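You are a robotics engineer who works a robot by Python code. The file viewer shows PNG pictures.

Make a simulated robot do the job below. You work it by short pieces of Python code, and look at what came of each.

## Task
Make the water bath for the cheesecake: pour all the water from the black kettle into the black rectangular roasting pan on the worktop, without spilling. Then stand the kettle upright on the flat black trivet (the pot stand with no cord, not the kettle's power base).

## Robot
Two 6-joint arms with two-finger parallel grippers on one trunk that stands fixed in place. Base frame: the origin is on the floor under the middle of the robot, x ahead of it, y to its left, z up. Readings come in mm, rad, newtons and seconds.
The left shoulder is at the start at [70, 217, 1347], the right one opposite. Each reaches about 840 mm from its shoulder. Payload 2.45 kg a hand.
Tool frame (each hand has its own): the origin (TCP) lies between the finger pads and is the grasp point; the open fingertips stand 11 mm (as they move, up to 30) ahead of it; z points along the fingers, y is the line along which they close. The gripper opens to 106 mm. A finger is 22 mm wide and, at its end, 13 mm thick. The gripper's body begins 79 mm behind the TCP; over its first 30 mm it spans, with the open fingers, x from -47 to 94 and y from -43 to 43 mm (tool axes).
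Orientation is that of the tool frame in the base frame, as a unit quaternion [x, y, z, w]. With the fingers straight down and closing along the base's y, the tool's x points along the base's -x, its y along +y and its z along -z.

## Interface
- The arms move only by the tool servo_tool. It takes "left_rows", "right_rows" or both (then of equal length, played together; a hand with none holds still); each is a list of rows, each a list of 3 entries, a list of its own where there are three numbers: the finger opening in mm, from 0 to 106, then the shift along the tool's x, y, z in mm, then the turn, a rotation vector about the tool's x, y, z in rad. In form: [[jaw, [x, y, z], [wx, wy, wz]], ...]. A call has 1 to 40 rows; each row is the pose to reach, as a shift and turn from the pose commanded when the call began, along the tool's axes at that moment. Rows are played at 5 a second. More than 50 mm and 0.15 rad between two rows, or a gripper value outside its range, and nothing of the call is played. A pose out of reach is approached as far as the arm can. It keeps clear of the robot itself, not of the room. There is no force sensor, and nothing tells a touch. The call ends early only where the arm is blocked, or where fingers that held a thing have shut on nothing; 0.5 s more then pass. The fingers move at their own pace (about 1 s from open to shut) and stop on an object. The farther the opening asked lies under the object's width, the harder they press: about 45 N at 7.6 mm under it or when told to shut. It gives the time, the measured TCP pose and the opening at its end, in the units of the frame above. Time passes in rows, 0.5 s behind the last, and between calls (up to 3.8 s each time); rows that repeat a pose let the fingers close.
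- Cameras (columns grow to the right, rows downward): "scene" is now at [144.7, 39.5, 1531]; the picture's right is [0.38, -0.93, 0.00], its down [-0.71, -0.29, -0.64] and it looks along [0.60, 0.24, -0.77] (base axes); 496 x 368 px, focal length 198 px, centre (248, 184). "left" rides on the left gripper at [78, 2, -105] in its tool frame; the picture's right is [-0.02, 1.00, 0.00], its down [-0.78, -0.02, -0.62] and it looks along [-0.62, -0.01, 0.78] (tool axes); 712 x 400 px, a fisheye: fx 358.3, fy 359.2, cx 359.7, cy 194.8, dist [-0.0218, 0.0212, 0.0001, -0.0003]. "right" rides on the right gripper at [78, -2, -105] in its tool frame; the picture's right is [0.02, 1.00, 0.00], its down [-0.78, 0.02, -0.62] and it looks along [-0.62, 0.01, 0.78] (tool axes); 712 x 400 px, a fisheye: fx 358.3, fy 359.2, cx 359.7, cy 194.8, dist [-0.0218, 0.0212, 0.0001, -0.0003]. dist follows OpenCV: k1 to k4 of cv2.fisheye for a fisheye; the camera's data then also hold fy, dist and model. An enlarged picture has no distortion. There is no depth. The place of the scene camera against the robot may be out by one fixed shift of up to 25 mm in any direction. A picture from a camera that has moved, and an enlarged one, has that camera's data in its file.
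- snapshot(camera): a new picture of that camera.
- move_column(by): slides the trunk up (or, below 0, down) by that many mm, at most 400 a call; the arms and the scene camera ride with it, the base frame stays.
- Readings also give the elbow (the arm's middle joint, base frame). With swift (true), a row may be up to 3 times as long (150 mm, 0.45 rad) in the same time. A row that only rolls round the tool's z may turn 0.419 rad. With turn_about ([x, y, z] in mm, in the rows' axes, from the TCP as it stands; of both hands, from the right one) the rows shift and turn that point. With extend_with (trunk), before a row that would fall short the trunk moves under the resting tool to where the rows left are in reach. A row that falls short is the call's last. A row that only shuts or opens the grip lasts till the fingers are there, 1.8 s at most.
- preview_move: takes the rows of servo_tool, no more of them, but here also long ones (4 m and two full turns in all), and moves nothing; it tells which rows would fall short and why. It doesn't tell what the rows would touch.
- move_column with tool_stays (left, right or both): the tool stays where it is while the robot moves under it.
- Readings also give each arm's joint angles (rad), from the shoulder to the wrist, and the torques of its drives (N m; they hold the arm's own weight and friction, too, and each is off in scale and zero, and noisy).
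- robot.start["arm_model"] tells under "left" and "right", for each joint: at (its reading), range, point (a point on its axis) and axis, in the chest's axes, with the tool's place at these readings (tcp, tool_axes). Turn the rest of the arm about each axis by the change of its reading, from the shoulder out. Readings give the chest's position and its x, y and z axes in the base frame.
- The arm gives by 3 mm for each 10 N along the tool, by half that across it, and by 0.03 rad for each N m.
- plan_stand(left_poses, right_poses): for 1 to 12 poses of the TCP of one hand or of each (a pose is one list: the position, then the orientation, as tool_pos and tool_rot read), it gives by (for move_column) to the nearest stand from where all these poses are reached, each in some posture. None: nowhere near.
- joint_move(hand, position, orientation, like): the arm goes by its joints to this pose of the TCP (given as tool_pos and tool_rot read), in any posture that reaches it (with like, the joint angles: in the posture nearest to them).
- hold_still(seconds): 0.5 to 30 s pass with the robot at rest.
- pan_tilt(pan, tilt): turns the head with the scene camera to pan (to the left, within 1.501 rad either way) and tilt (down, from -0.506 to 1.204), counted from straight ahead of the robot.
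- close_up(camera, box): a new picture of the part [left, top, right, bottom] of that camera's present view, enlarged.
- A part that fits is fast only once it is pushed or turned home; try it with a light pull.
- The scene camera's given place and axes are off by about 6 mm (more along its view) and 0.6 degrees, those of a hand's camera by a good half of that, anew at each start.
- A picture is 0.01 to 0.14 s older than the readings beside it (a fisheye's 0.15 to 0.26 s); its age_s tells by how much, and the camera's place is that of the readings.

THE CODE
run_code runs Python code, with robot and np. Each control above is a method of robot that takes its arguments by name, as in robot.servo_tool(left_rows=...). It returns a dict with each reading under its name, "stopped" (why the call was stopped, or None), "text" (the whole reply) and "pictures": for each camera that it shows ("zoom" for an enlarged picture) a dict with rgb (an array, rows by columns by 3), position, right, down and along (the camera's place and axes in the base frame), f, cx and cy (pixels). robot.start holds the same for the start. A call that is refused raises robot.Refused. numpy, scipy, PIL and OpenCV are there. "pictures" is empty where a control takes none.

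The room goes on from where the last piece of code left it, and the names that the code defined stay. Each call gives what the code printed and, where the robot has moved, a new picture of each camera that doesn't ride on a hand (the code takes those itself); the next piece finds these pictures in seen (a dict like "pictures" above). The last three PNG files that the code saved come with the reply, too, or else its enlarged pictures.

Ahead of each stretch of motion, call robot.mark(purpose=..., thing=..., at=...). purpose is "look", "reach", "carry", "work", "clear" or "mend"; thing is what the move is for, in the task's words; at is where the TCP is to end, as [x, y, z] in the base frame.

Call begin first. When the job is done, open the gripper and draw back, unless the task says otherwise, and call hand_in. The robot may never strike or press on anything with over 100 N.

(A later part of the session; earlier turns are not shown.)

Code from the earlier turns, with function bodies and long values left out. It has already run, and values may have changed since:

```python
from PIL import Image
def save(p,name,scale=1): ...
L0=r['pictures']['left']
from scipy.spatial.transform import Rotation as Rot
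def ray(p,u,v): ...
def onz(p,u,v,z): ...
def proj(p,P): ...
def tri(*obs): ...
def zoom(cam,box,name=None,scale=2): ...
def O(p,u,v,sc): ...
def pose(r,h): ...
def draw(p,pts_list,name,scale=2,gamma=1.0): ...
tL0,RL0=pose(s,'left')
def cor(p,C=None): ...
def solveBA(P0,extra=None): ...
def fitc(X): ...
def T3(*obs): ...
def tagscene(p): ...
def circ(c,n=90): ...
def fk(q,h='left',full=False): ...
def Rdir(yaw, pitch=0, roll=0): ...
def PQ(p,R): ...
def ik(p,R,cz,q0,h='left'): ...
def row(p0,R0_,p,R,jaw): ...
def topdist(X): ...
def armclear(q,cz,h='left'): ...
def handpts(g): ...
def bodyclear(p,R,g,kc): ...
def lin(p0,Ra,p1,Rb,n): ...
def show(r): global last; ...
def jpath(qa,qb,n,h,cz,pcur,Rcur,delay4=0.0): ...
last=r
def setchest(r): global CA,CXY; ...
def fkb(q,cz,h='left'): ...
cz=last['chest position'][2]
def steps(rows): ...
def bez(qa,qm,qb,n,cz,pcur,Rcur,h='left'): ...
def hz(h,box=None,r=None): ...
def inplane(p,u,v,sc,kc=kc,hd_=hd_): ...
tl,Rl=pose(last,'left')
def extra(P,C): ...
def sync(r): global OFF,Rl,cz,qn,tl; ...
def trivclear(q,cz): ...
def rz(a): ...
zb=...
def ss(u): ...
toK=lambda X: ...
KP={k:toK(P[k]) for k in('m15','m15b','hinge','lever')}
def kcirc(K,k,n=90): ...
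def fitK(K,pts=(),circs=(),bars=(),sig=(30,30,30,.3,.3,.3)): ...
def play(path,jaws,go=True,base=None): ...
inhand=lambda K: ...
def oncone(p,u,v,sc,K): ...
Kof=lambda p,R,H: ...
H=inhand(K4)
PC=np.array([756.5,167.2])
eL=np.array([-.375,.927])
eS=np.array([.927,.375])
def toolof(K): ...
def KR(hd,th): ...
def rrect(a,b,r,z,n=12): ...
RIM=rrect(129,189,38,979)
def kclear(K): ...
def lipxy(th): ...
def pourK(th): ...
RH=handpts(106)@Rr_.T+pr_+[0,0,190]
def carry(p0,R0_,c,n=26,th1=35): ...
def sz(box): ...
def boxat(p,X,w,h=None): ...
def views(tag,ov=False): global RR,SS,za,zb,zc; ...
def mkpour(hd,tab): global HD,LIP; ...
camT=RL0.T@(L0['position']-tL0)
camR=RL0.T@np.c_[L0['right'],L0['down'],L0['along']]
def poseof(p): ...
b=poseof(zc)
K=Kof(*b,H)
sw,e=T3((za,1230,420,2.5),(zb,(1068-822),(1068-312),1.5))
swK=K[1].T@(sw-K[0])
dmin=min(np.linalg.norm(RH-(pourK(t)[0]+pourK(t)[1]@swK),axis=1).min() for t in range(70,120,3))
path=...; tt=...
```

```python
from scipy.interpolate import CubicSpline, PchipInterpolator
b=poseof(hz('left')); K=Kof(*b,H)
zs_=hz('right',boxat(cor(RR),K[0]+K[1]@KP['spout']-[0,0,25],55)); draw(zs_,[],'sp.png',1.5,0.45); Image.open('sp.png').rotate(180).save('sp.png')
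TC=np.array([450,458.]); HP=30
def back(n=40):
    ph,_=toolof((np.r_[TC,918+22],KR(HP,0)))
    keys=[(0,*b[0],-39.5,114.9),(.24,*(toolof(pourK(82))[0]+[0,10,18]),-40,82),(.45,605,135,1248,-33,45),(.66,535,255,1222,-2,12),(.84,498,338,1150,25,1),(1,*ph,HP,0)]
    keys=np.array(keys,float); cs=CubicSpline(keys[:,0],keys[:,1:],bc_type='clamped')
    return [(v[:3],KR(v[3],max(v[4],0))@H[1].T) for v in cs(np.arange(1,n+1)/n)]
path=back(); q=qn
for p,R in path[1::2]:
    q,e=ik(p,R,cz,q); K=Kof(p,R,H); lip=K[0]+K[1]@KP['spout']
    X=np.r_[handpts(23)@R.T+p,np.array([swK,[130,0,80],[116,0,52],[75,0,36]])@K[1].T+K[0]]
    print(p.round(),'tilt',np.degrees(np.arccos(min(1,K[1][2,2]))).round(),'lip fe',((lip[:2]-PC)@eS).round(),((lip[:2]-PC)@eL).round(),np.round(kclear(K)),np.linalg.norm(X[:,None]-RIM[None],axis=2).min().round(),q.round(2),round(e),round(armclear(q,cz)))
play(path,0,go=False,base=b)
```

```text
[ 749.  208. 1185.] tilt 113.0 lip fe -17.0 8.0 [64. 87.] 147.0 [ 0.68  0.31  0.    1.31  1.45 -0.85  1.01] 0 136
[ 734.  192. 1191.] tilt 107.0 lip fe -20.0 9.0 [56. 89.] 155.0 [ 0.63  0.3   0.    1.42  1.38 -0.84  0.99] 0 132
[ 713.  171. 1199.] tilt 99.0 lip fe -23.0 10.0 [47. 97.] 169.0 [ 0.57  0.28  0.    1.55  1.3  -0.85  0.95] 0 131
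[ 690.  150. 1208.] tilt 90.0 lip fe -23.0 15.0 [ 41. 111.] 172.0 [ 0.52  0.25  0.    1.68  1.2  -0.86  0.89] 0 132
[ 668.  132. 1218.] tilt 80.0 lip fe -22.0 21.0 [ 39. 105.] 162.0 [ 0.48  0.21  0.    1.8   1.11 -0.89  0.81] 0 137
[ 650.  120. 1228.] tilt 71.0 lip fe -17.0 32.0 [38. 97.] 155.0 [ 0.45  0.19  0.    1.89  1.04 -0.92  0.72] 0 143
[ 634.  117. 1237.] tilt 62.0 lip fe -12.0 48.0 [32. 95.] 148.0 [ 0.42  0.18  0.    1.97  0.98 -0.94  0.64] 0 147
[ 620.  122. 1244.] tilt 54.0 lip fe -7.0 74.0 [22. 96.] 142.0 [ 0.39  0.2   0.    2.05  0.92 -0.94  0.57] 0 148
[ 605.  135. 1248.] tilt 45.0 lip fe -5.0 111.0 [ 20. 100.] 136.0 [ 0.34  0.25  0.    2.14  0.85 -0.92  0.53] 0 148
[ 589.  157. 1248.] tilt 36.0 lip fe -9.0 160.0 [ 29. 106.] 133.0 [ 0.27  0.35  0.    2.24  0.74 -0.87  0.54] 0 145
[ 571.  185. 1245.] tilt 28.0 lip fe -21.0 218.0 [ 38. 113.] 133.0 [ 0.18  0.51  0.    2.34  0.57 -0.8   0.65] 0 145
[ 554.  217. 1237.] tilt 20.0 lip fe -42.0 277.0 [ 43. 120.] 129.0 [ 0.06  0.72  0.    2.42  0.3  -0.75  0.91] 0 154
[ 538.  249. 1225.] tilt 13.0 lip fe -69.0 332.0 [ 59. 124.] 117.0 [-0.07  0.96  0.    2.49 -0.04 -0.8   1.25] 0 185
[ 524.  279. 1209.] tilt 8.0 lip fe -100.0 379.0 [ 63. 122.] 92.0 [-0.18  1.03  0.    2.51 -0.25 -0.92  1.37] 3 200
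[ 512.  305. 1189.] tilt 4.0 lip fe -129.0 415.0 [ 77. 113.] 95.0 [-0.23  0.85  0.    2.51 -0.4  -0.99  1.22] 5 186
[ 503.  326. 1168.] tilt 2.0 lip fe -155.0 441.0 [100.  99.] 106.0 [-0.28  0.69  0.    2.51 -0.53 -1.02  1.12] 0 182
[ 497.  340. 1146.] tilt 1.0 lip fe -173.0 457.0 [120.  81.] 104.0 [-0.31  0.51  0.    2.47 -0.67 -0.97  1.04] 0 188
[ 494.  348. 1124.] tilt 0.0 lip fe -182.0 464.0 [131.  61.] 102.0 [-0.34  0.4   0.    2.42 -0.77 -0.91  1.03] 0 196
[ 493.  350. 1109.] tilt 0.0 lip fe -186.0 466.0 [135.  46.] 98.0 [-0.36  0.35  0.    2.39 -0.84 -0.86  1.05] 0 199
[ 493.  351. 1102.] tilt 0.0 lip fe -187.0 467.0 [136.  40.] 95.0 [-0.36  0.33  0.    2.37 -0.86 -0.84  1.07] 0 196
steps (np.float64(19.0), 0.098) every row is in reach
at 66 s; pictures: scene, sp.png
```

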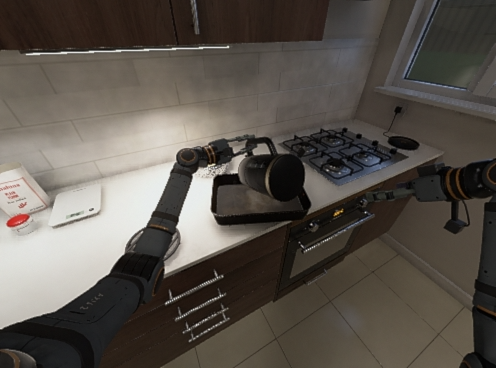

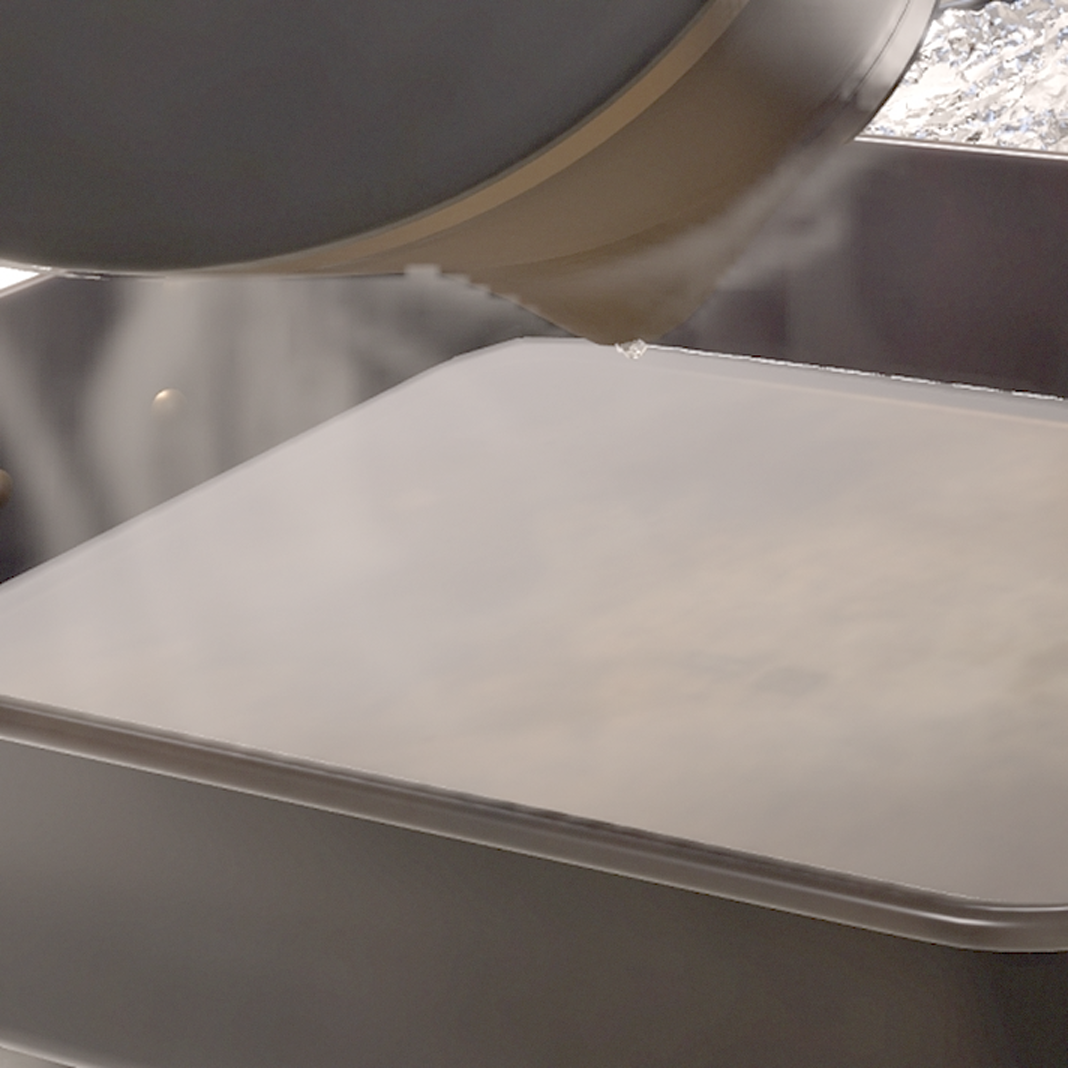

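```python
def back(n=36):
    ph,_=toolof((np.r_[TC,918+20],KR(HP,0)))
    keys=[(0,*b[0],-39.5,114.9),(.24,*(toolof(pourK(82))[0]+[8,12,20]),-40,82),(.45,632,145,1258,-30,45),(.66,578,268,1222,4,12),(.84,520,340,1148,26,1),(1,*ph,HP,0)]
    keys=np.array(keys,float); cs=CubicSpline(keys[:,0],keys[:,1:],bc_type='clamped')
    return [(v[:3],KR(v[3],max(v[4],0))@H[1].T) for v in cs(np.arange(1,n+1)/n)]
path=back(); q=qn; qs=[]; cl=[]
for p,R in path:
    q,e=ik(p,R,cz,q); qs.append(np.r_[q,e]); cl.append(kclear(Kof(p,R,H))[0])
qs=np.array(qs); print(qs.min(0),qs.max(0),min(cl))
if min(cl)>20 and qs[:,3].max()<2.47 and qs[:,1].min()>0.03:
    robot.mark(purpose='carry',thing='black kettle to the black trivet',at=toolof((np.r_[TC,918],KR(HP,0)))[0].round().tolist())
    r=play(path,0,base=b)
    SS=tagscene(robot.snapshot(camera='scene')['pictures']['scene']); RR=hz('right')
    zL7=hz('left',[300,0,660,300]); draw(zL7,[],'zL7.png',2,0.6); b=poseof(zL7); K=Kof(*b,H)
    o=[circ([*TC,918,90]),kcirc(K,'base')]
    za=sz(boxat(SS,np.r_[TC,990],66,49)); draw(cor(za),o,'v5a.png',2.5,0.55)
    zb=hz('right',boxat(RR,np.r_[TC,950],62)); draw(cor(zb),o,'v5b.png',2,0.55)
```

```text
[-0.366  0.178  0.     1.277 -0.867 -0.939  0.528  0.   ] [ 0.698  0.45   0.     2.404  1.461 -0.831  1.07   0.   ] 24.806212220217304
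steps (np.float64(21.0), 0.115) every row is in reach
t 73.8 stopped None pos [ 492.7  349.4 1100.8] ypr [29.58  0.09 -2.57] gap 22.3 q [-0.351, 0.276, 0.0, 2.36, -0.869, -0.815, 1.038] tau [7.75, 4.13, -0.11, 13.16, -2.58, 2.01, -0.95] elbow [-2.5, 296.9, 1000.0] chest [4.6, 0.8, 1278.2]
err [-0.6 -1.3  0.5] [-0.011  0.003  0.008]
at 74 s; pictures: scene, zL7.png, v5a.png, v5b.png
```

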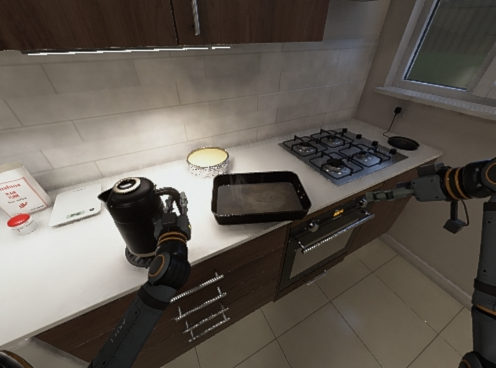

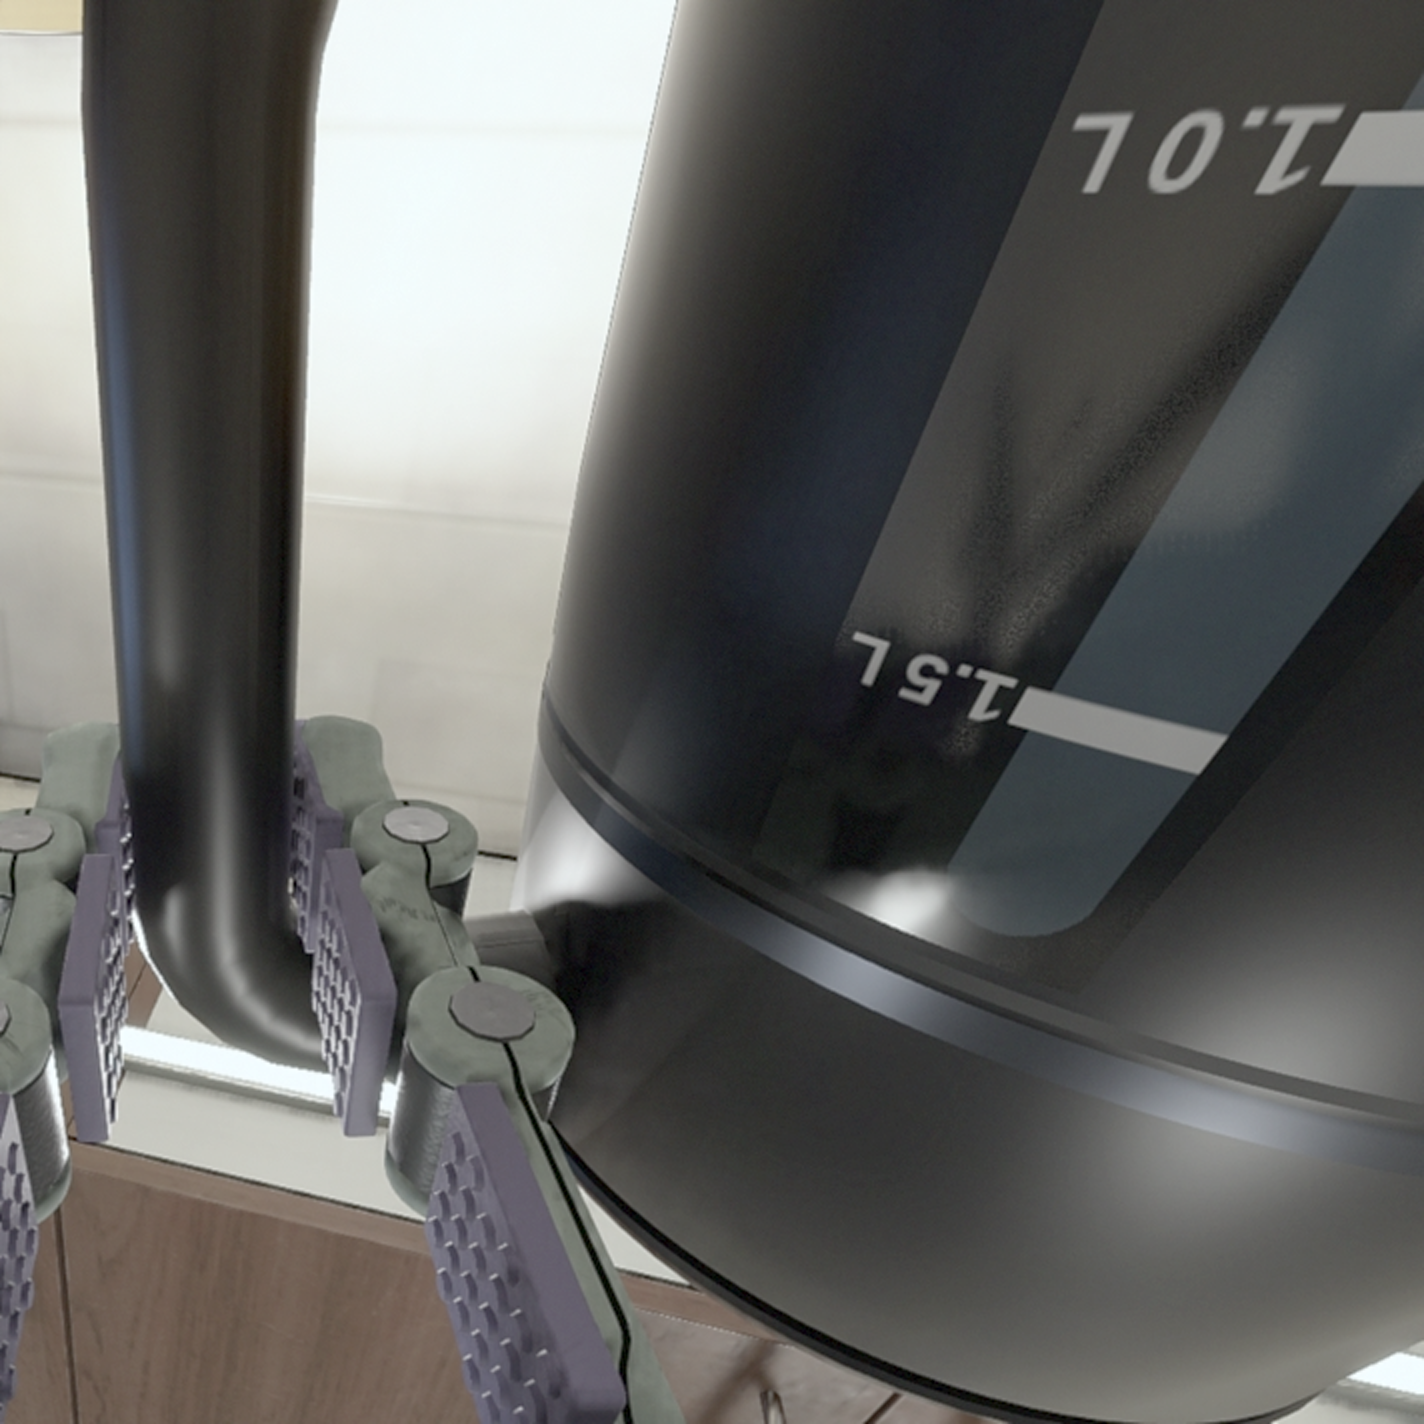

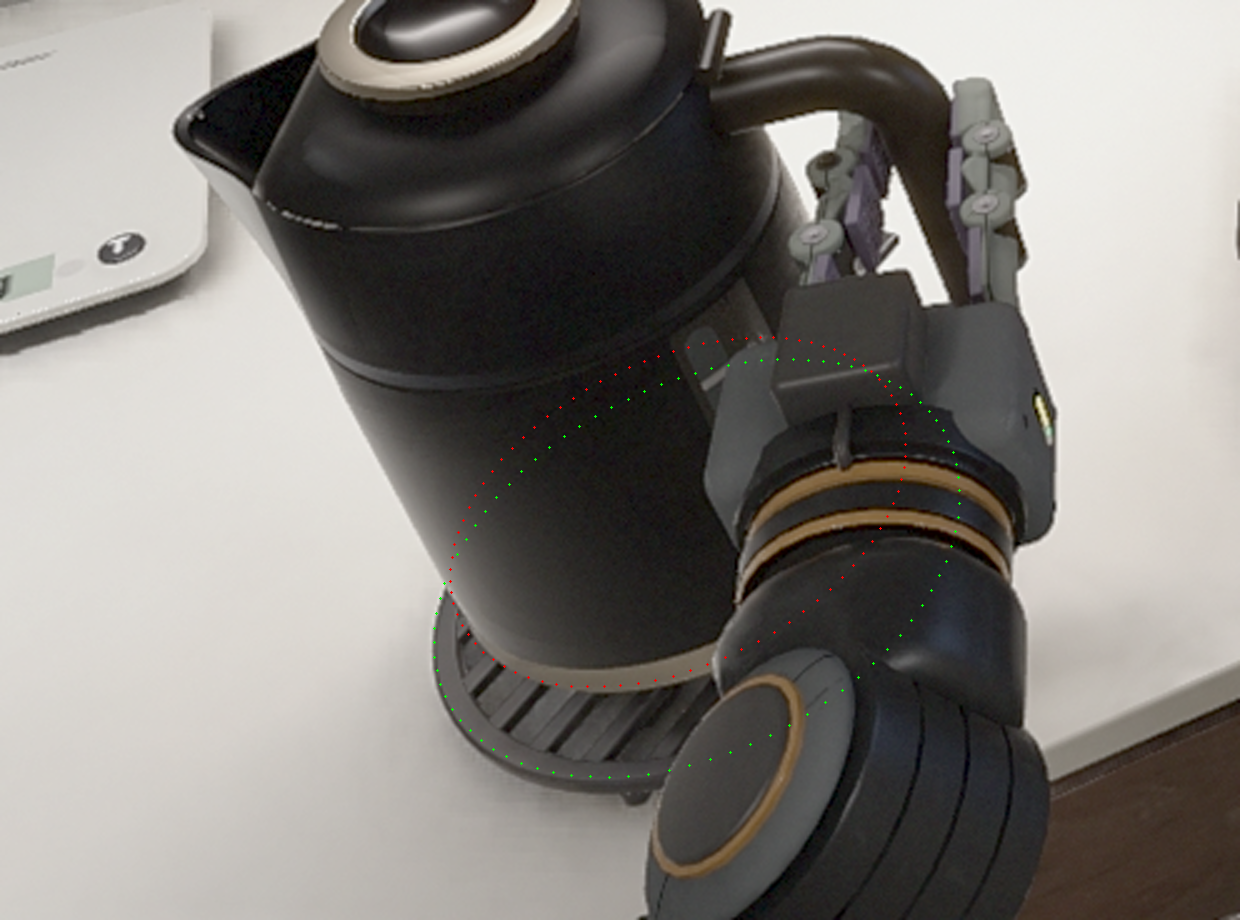

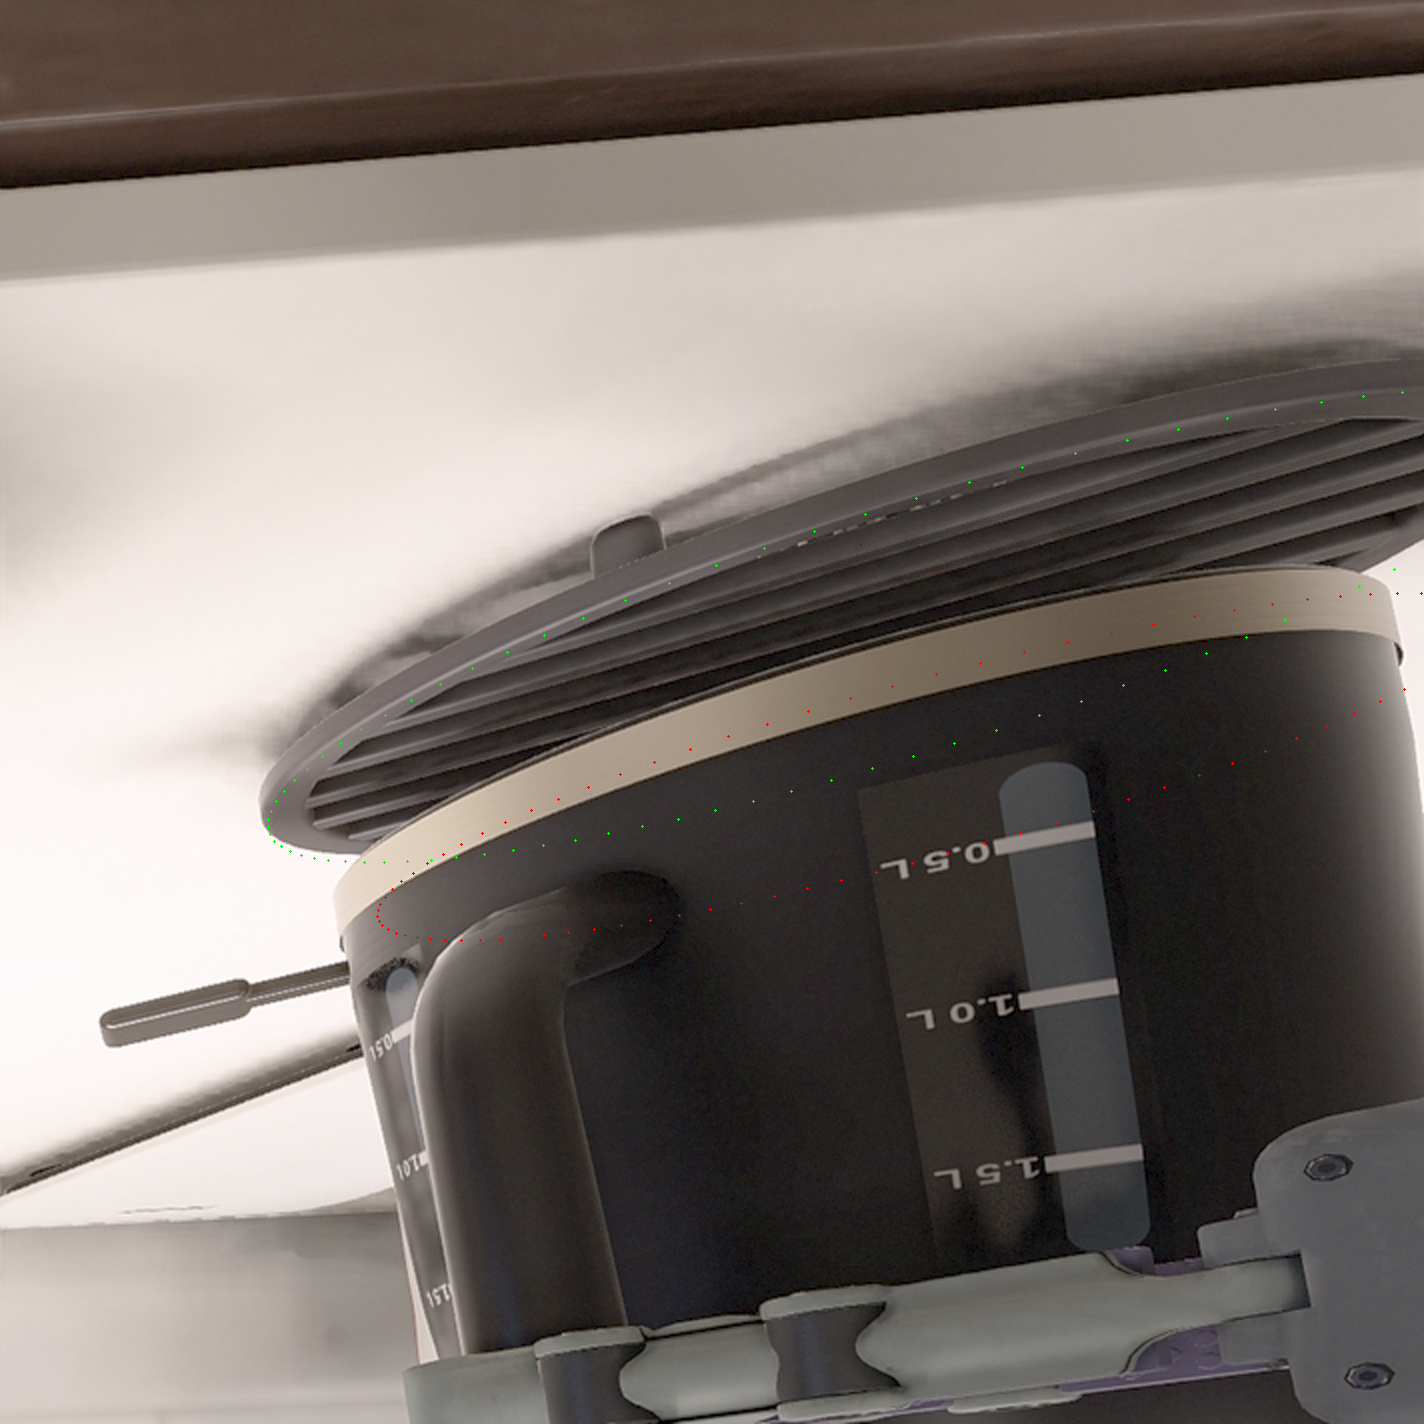

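```python
print(K[0],Rot.from_matrix(K[1]).as_euler('ZYX',degrees=True))
lp=[(zL7,2,'m15',1213,755),(zL7,2,'m15b',1017,705),(zL7,2,'m10',1321,184),(zL7,2,'L10',1070,131),(zL7,2,'L15',852,641)]
lb=[(zL7,2,[(90,200),(108,500),(119,700)],[(314,200),(303,500),(295,700)])]
K5a=fitK(K,pts=lp,bars=lb)
K5=fitK(K,pts=lp+[(zb,2,'m15',1140,1152),(zb,2,'m15b',1045,1165),(za,2.5,'spout',176,128),(za,2.5,'hinge',709,72)],bars=lb,
 circs=[(zb,2,'base',[(360,918),(450,862),(600,795),(800,727),(1000,675),(1200,640),(1340,631)]),(za,2.5,'base',[(520,660),(580,670),(650,663),(710,646)]),(za,2.5,'lid',[(290,216),(380,230),(500,211),(620,150),(690,88)])])
H=(b[1].T@(K5[0]-b[0]),b[1].T@K5[1]); print(H)
yk=Rot.from_matrix(K5[1]).as_euler('ZYX',degrees=True)[0]
pd,Rd=toolof((np.r_[451,458,917.5],rz(yk))); print(pd,pd-b[0],np.degrees(Rot.from_matrix(b[1].T@Rd).as_rotvec()))
for dd in (30,50,60,70):
    print(dd,ik(pd-dd*Rd[:,2],Rd,cz,qn))
play([(pd,Rd),(pd-30*Rd[:,2],Rd),(pd-50*Rd[:,2],Rd),(pd-70*Rd[:,2]-[0,0,20],Rd)],0,go=False,base=b)
```

```text
[447.531 452.859 937.178] [-59.568  -0.456  -0.657]
rms 0.65 base [451.  459.3 940.9] ypr [-59.9   0.8   1.4] bar [ 506.7  355.5 1099.2]
rms 1.39 base [451.8 459.  940.1] ypr [-60.9   0.5   0.7] bar [ 507.   356.1 1099.2]
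(array([155.036, 123.765,  20.114]), array([[ 0.053, -0.016, -0.998],
       [-0.999, -0.008, -0.052],
       [-0.007,  1.   , -0.017]]))
[ 492.796  348.968 1079.127] [  0.214   1.057 -21.48 ] [-0.03   0.667 -0.448]
30 (array([-0.466,  0.11 ,  0.   ,  2.395, -0.977, -0.696,  1.03 ]), 4.942972041780989e-13)
50 (array([-0.535, -0.014,  0.   ,  2.441, -1.023, -0.608,  0.982]), 1.3764022120685636e-10)
60 (array([-0.573, -0.09 ,  0.   ,  2.462, -1.044, -0.548,  0.95 ]), 1.4832653574599919e-13)
70 (array([-0.612, -0.179,  0.   ,  2.483, -1.059, -0.475,  0.909]), 4.4342941756249345e-13)
steps (np.float64(30.0), 0.014) every row is in reach
at 74 s; pictures: scene
```

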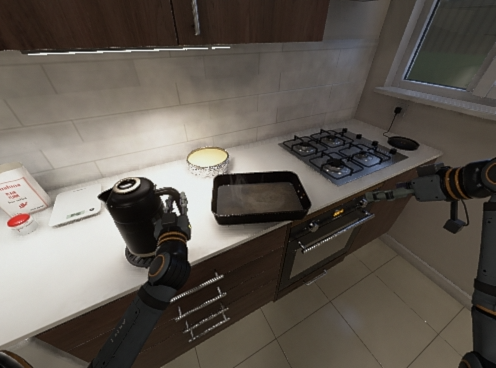

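```python
robot.mark(purpose='carry',thing='black kettle onto the black trivet',at=pd.round().tolist())
path=lin(b[0],b[1],pd-[0,0,1.5],Rd,8)
r=play(path,0,base=b)
zb=hz('right',boxat(RR,np.r_[TC,950],75)); draw(cor(zb),[circ([*TC,918,90])],'v6b.png',1.5,0.55); Image.open('v6b.png').rotate(180).save('v6b.png')
zL8=hz('left',[300,0,660,300]); draw(zL8,[],'zL8.png',1,0.6)
```

```text
steps (np.float64(4.2), 0.003) every row is in reach
t 75.9 stopped None pos [ 494.2  350.  1079.9] ypr [29.16  0.53 -2.04] gap 22.3 q [-0.374, 0.265, 0.0, 2.313, -0.918, -0.77, 1.093] tau [3.6, 3.08, -0.1, 9.2, -1.34, 0.41, -0.54] elbow [-8.2, 296.5, 1002.6] chest [4.2, 0.4, 1279.1]
err [1.4 1.  2.3] [ 0.018  0.002 -0.007]
at 76 s; pictures: scene, v6b.png, zL8.png
```

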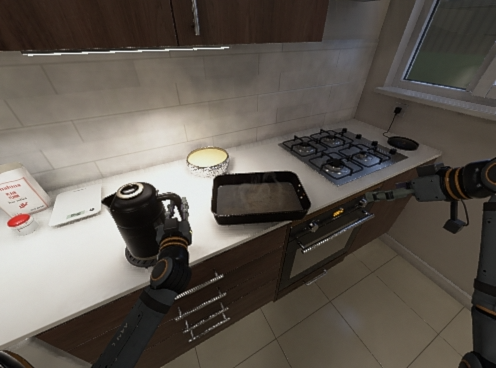

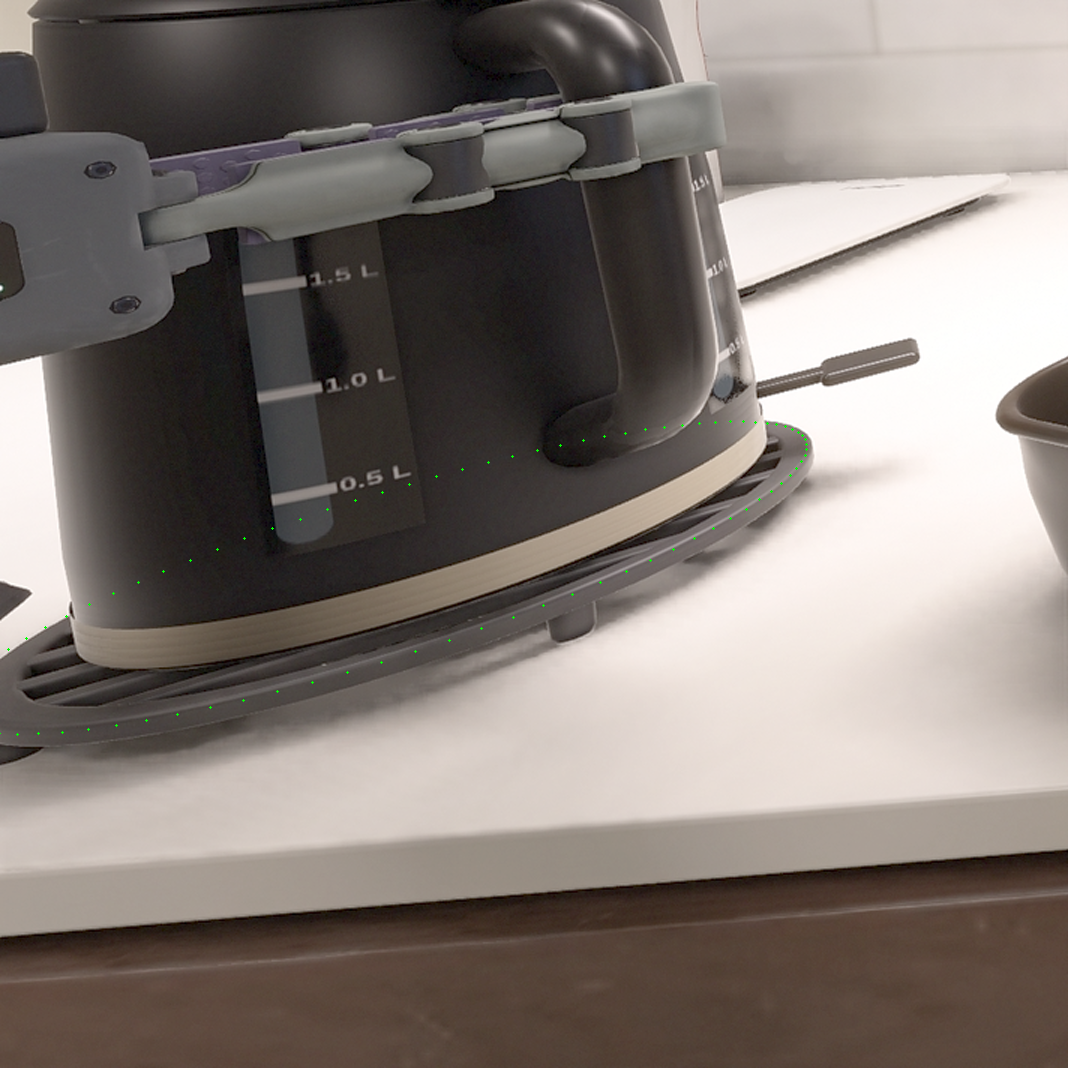

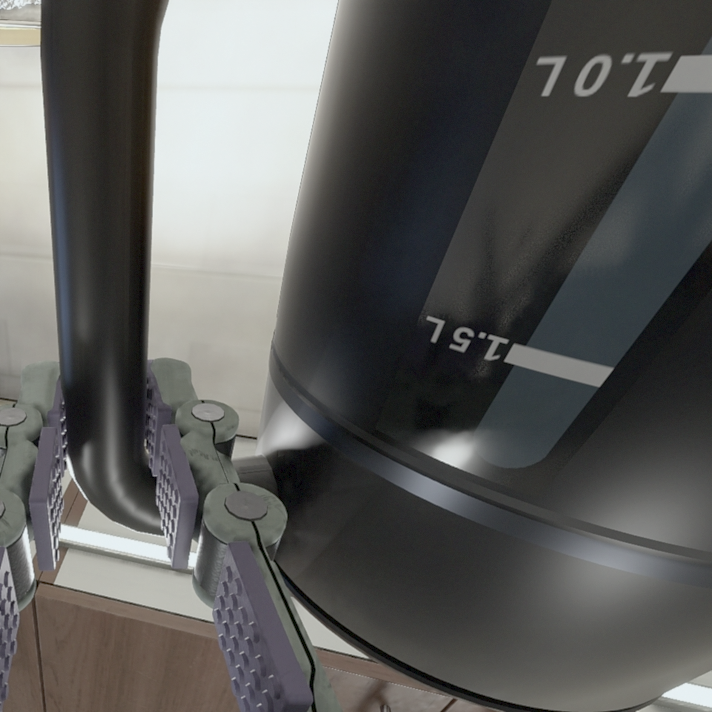

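```python
b=poseof(zL8); KF=Kof(*b,H); sync(last)
w0=b[0]-217*b[1][:,2]; path=[b,b]; jaws=[36,36]; n=15; q=qn
for u in np.arange(1,n+1)/n:
    a=ss(u/0.55); c=ss((u-0.36)/0.64)
    R=rz(-45*c)@b[1]; w=w0-48*a*b[1][:,2]+c*np.array([0,22,-12]); p=w+217*R[:,2]
    g=36+70*ss((u-0.68)/0.32); path.append((p,R)); jaws.append(g)
    q,e=ik(p,R,cz,q); X=(handpts(g)@R.T+p-KF[0])@KF[1]
    print(p.round(),round(g),'bar',(np.linalg.norm(X[:,:2]-[115.5,0],axis=1).min()-11.3).round(),'body',(np.linalg.norm(X[:,:2],axis=1)-np.interp(X[:,2],[15,149,205],[75,68.3,62])).min().round(),q.round(2),round(e))
robot.mark(purpose='clear',thing='black kettle',at=path[-1][0].round().tolist())
r=play(path,jaws,base=b)
```

```text
[ 492.  348. 1080.] 36 bar 6.0 body 13.0 [-0.38  0.24  0.    2.32 -0.92 -0.77  1.07] 0
[ 488.  345. 1080.] 36 bar 6.0 body 14.0 [-0.39  0.23  0.    2.34 -0.93 -0.76  1.06] 0
[ 481.  342. 1080.] 36 bar 6.0 body 17.0 [-0.42  0.2   0.    2.35 -0.94 -0.74  1.05] 0
[ 474.  337. 1080.] 36 bar 9.0 body 18.0 [-0.44  0.16  0.    2.38 -0.96 -0.72  1.04] 0
[ 466.  333. 1081.] 36 bar 14.0 body 19.0 [-0.47  0.12  0.    2.4  -0.98 -0.69  1.02] 0
[ 461.  328. 1080.] 36 bar 20.0 body 23.0 [-0.5   0.08  0.    2.41 -0.99 -0.66  1.01] 0
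[ 461.  317. 1080.] 36 bar 20.0 body 35.0 [-0.52  0.06  0.    2.42 -0.96 -0.6   0.97] 0
[ 465.  301. 1079.] 36 bar 20.0 body 53.0 [-0.53  0.07  0.    2.43 -0.88 -0.54  0.91] 0
[ 472.  282. 1077.] 36 bar 29.0 body 72.0 [-0.53  0.11  0.    2.42 -0.75 -0.48  0.83] 0
[ 478.  260. 1075.] 36 bar 50.0 body 94.0 [-0.54  0.16  0.    2.42 -0.58 -0.41  0.72] 0
[ 480.  237. 1073.] 41 bar 73.0 body 111.0 [-0.54  0.2   0.    2.41 -0.36 -0.35  0.55] 0
[ 479.  216. 1071.] 58 bar 84.0 body 121.0 [-0.54  0.24  0.    2.41 -0.1  -0.3   0.34] 0
[ 476.  198. 1070.] 80 bar 91.0 body 124.0 [-0.55  0.27  0.    2.4   0.16 -0.27  0.11] 0
[ 473.  187. 1069.] 98 bar 94.0 body 122.0 [-0.55  0.29  0.    2.4   0.37 -0.27 -0.07] 0
[ 472.  182. 1069.] 106 bar 94.0 body 121.0 [-0.55  0.3   0.    2.4   0.45 -0.26 -0.14] 0
steps (np.float64(23.1), 0.122) every row is in reach
t 80.7 stopped None pos [ 474.   183.1 1065.6] ypr [-15.68  -0.24  -2.34] gap 106.2 q [-0.548, 0.288, 0.0, 2.375, 0.524, -0.234, -0.223] tau [3.25, 1.94, 0.0, 9.32, 0.17, 1.58, 0.0] elbow [-51.1, 301.7, 1017.9] chest [3.9, -0.4, 1278.4]
err [ 2.2  0.8 -3.1] [-0.011 -0.013 -0.   ]
at 81 s; pictures: scene
```

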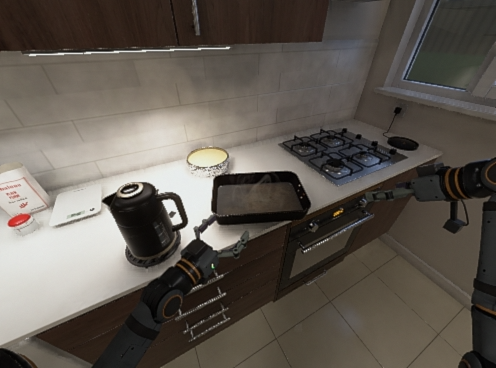

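```python
f1=sz([75,168,215,278]); draw(cor(f1),[circ([*TC,918,90])],'f1.png',2.5,0.65)
f2=sz([170,130,345,260]); draw(cor(f2),[RIM],'f2.png',2.5,0.7)
f3=hz('right',[250,40,712,400]); draw(f3,[],'f3.png',1.5,0.8); Image.open('f3.png').rotate(180).save('f3.png')
```

```text
at 81 s; pictures: f1.png, f2.png, f3.png
```

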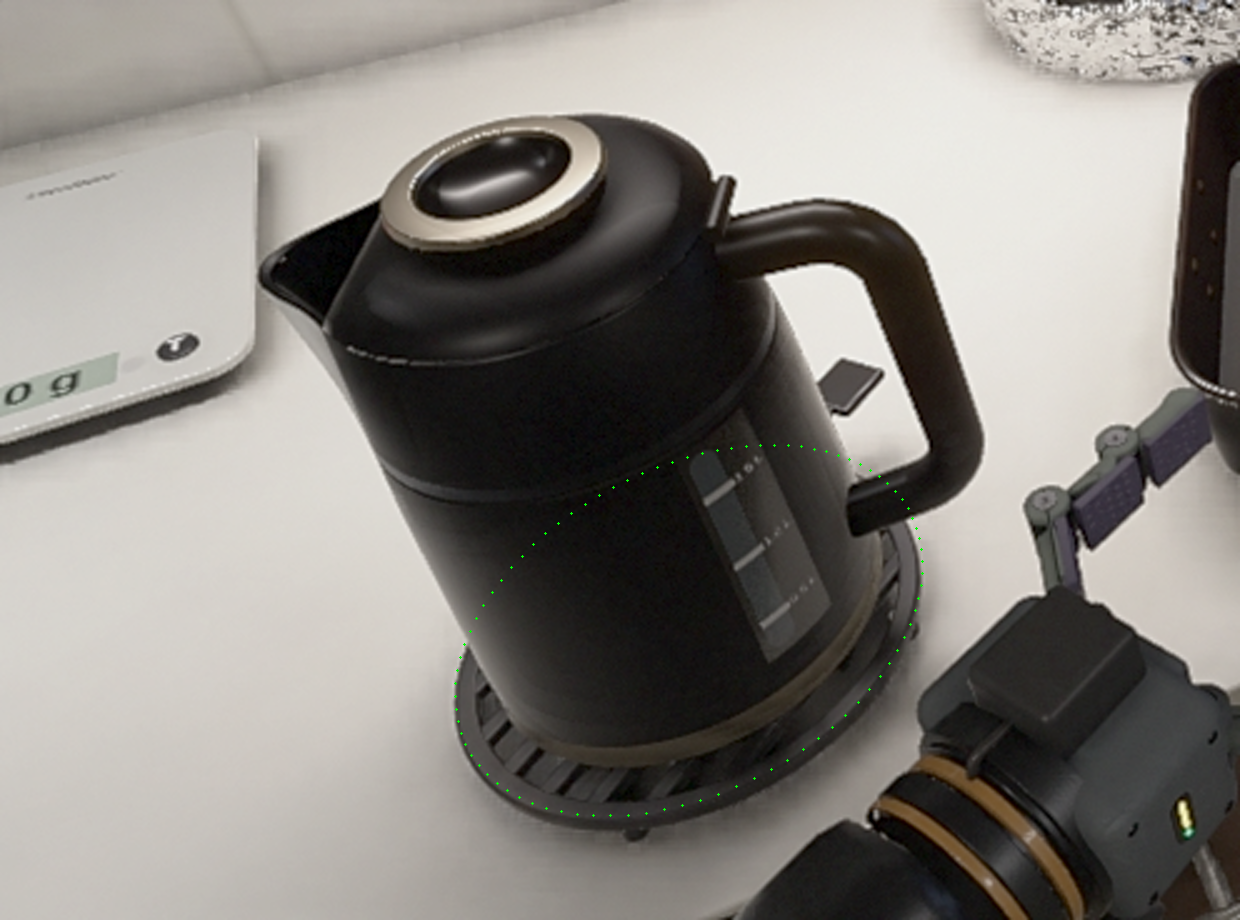

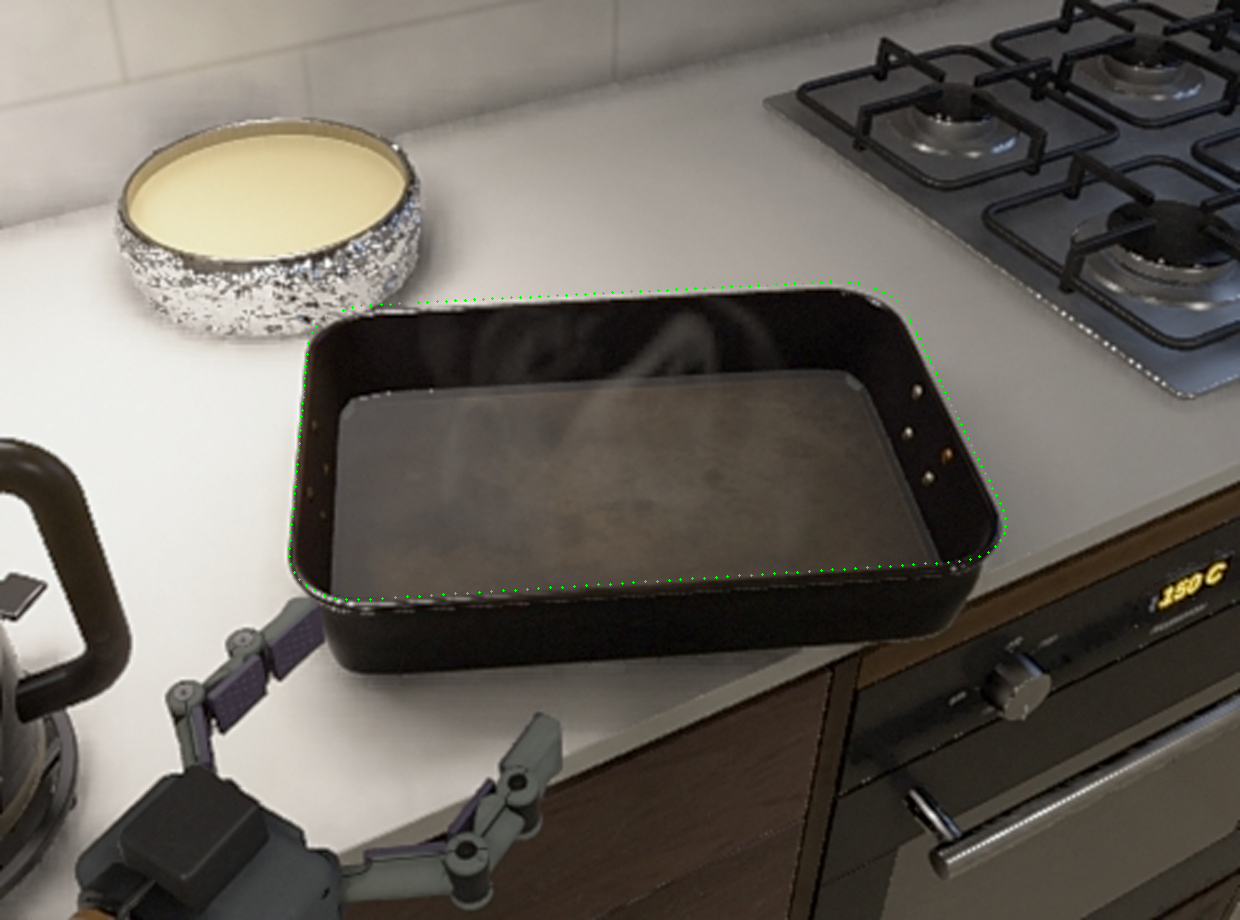

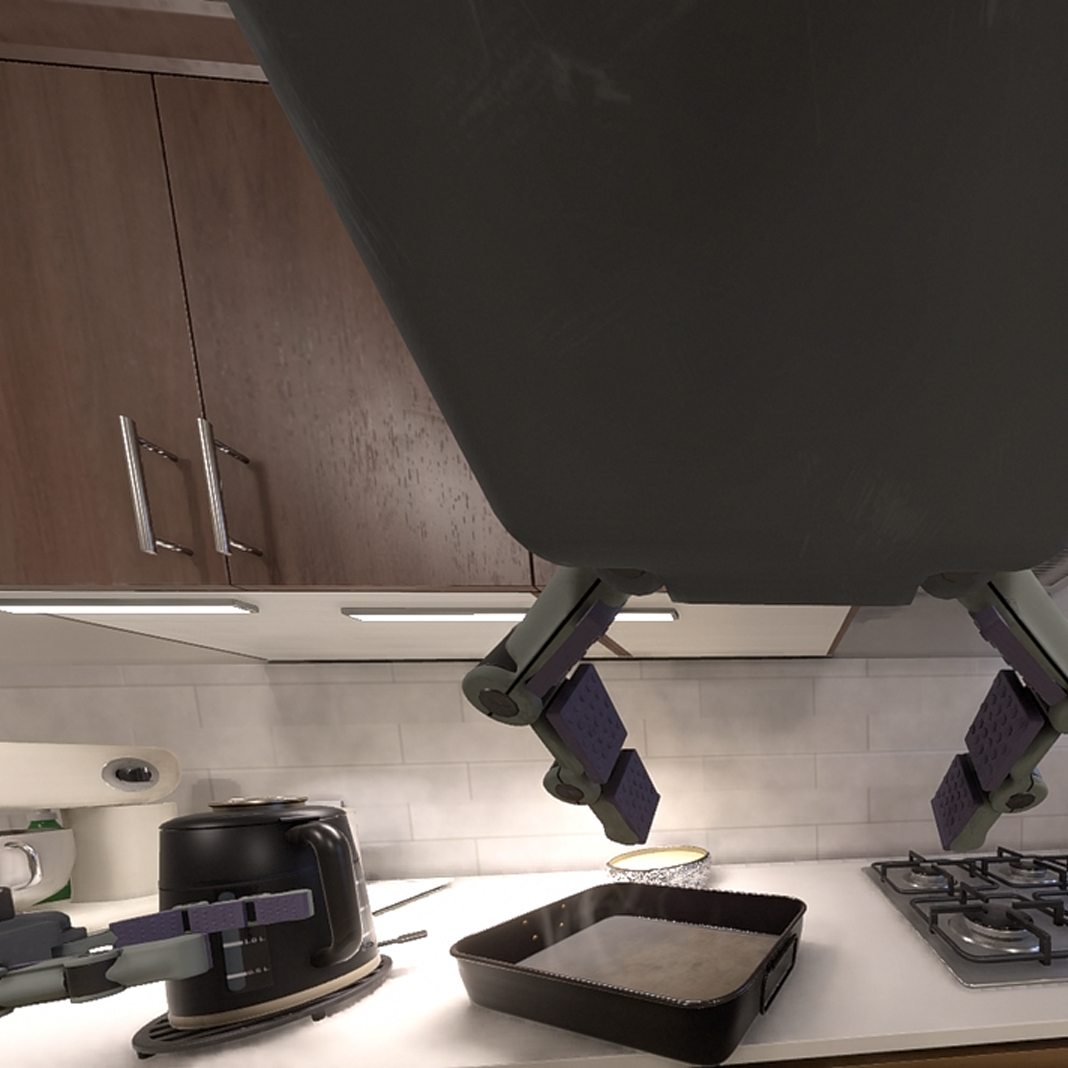

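Request:
hand_in()

```text
Handed in.
```

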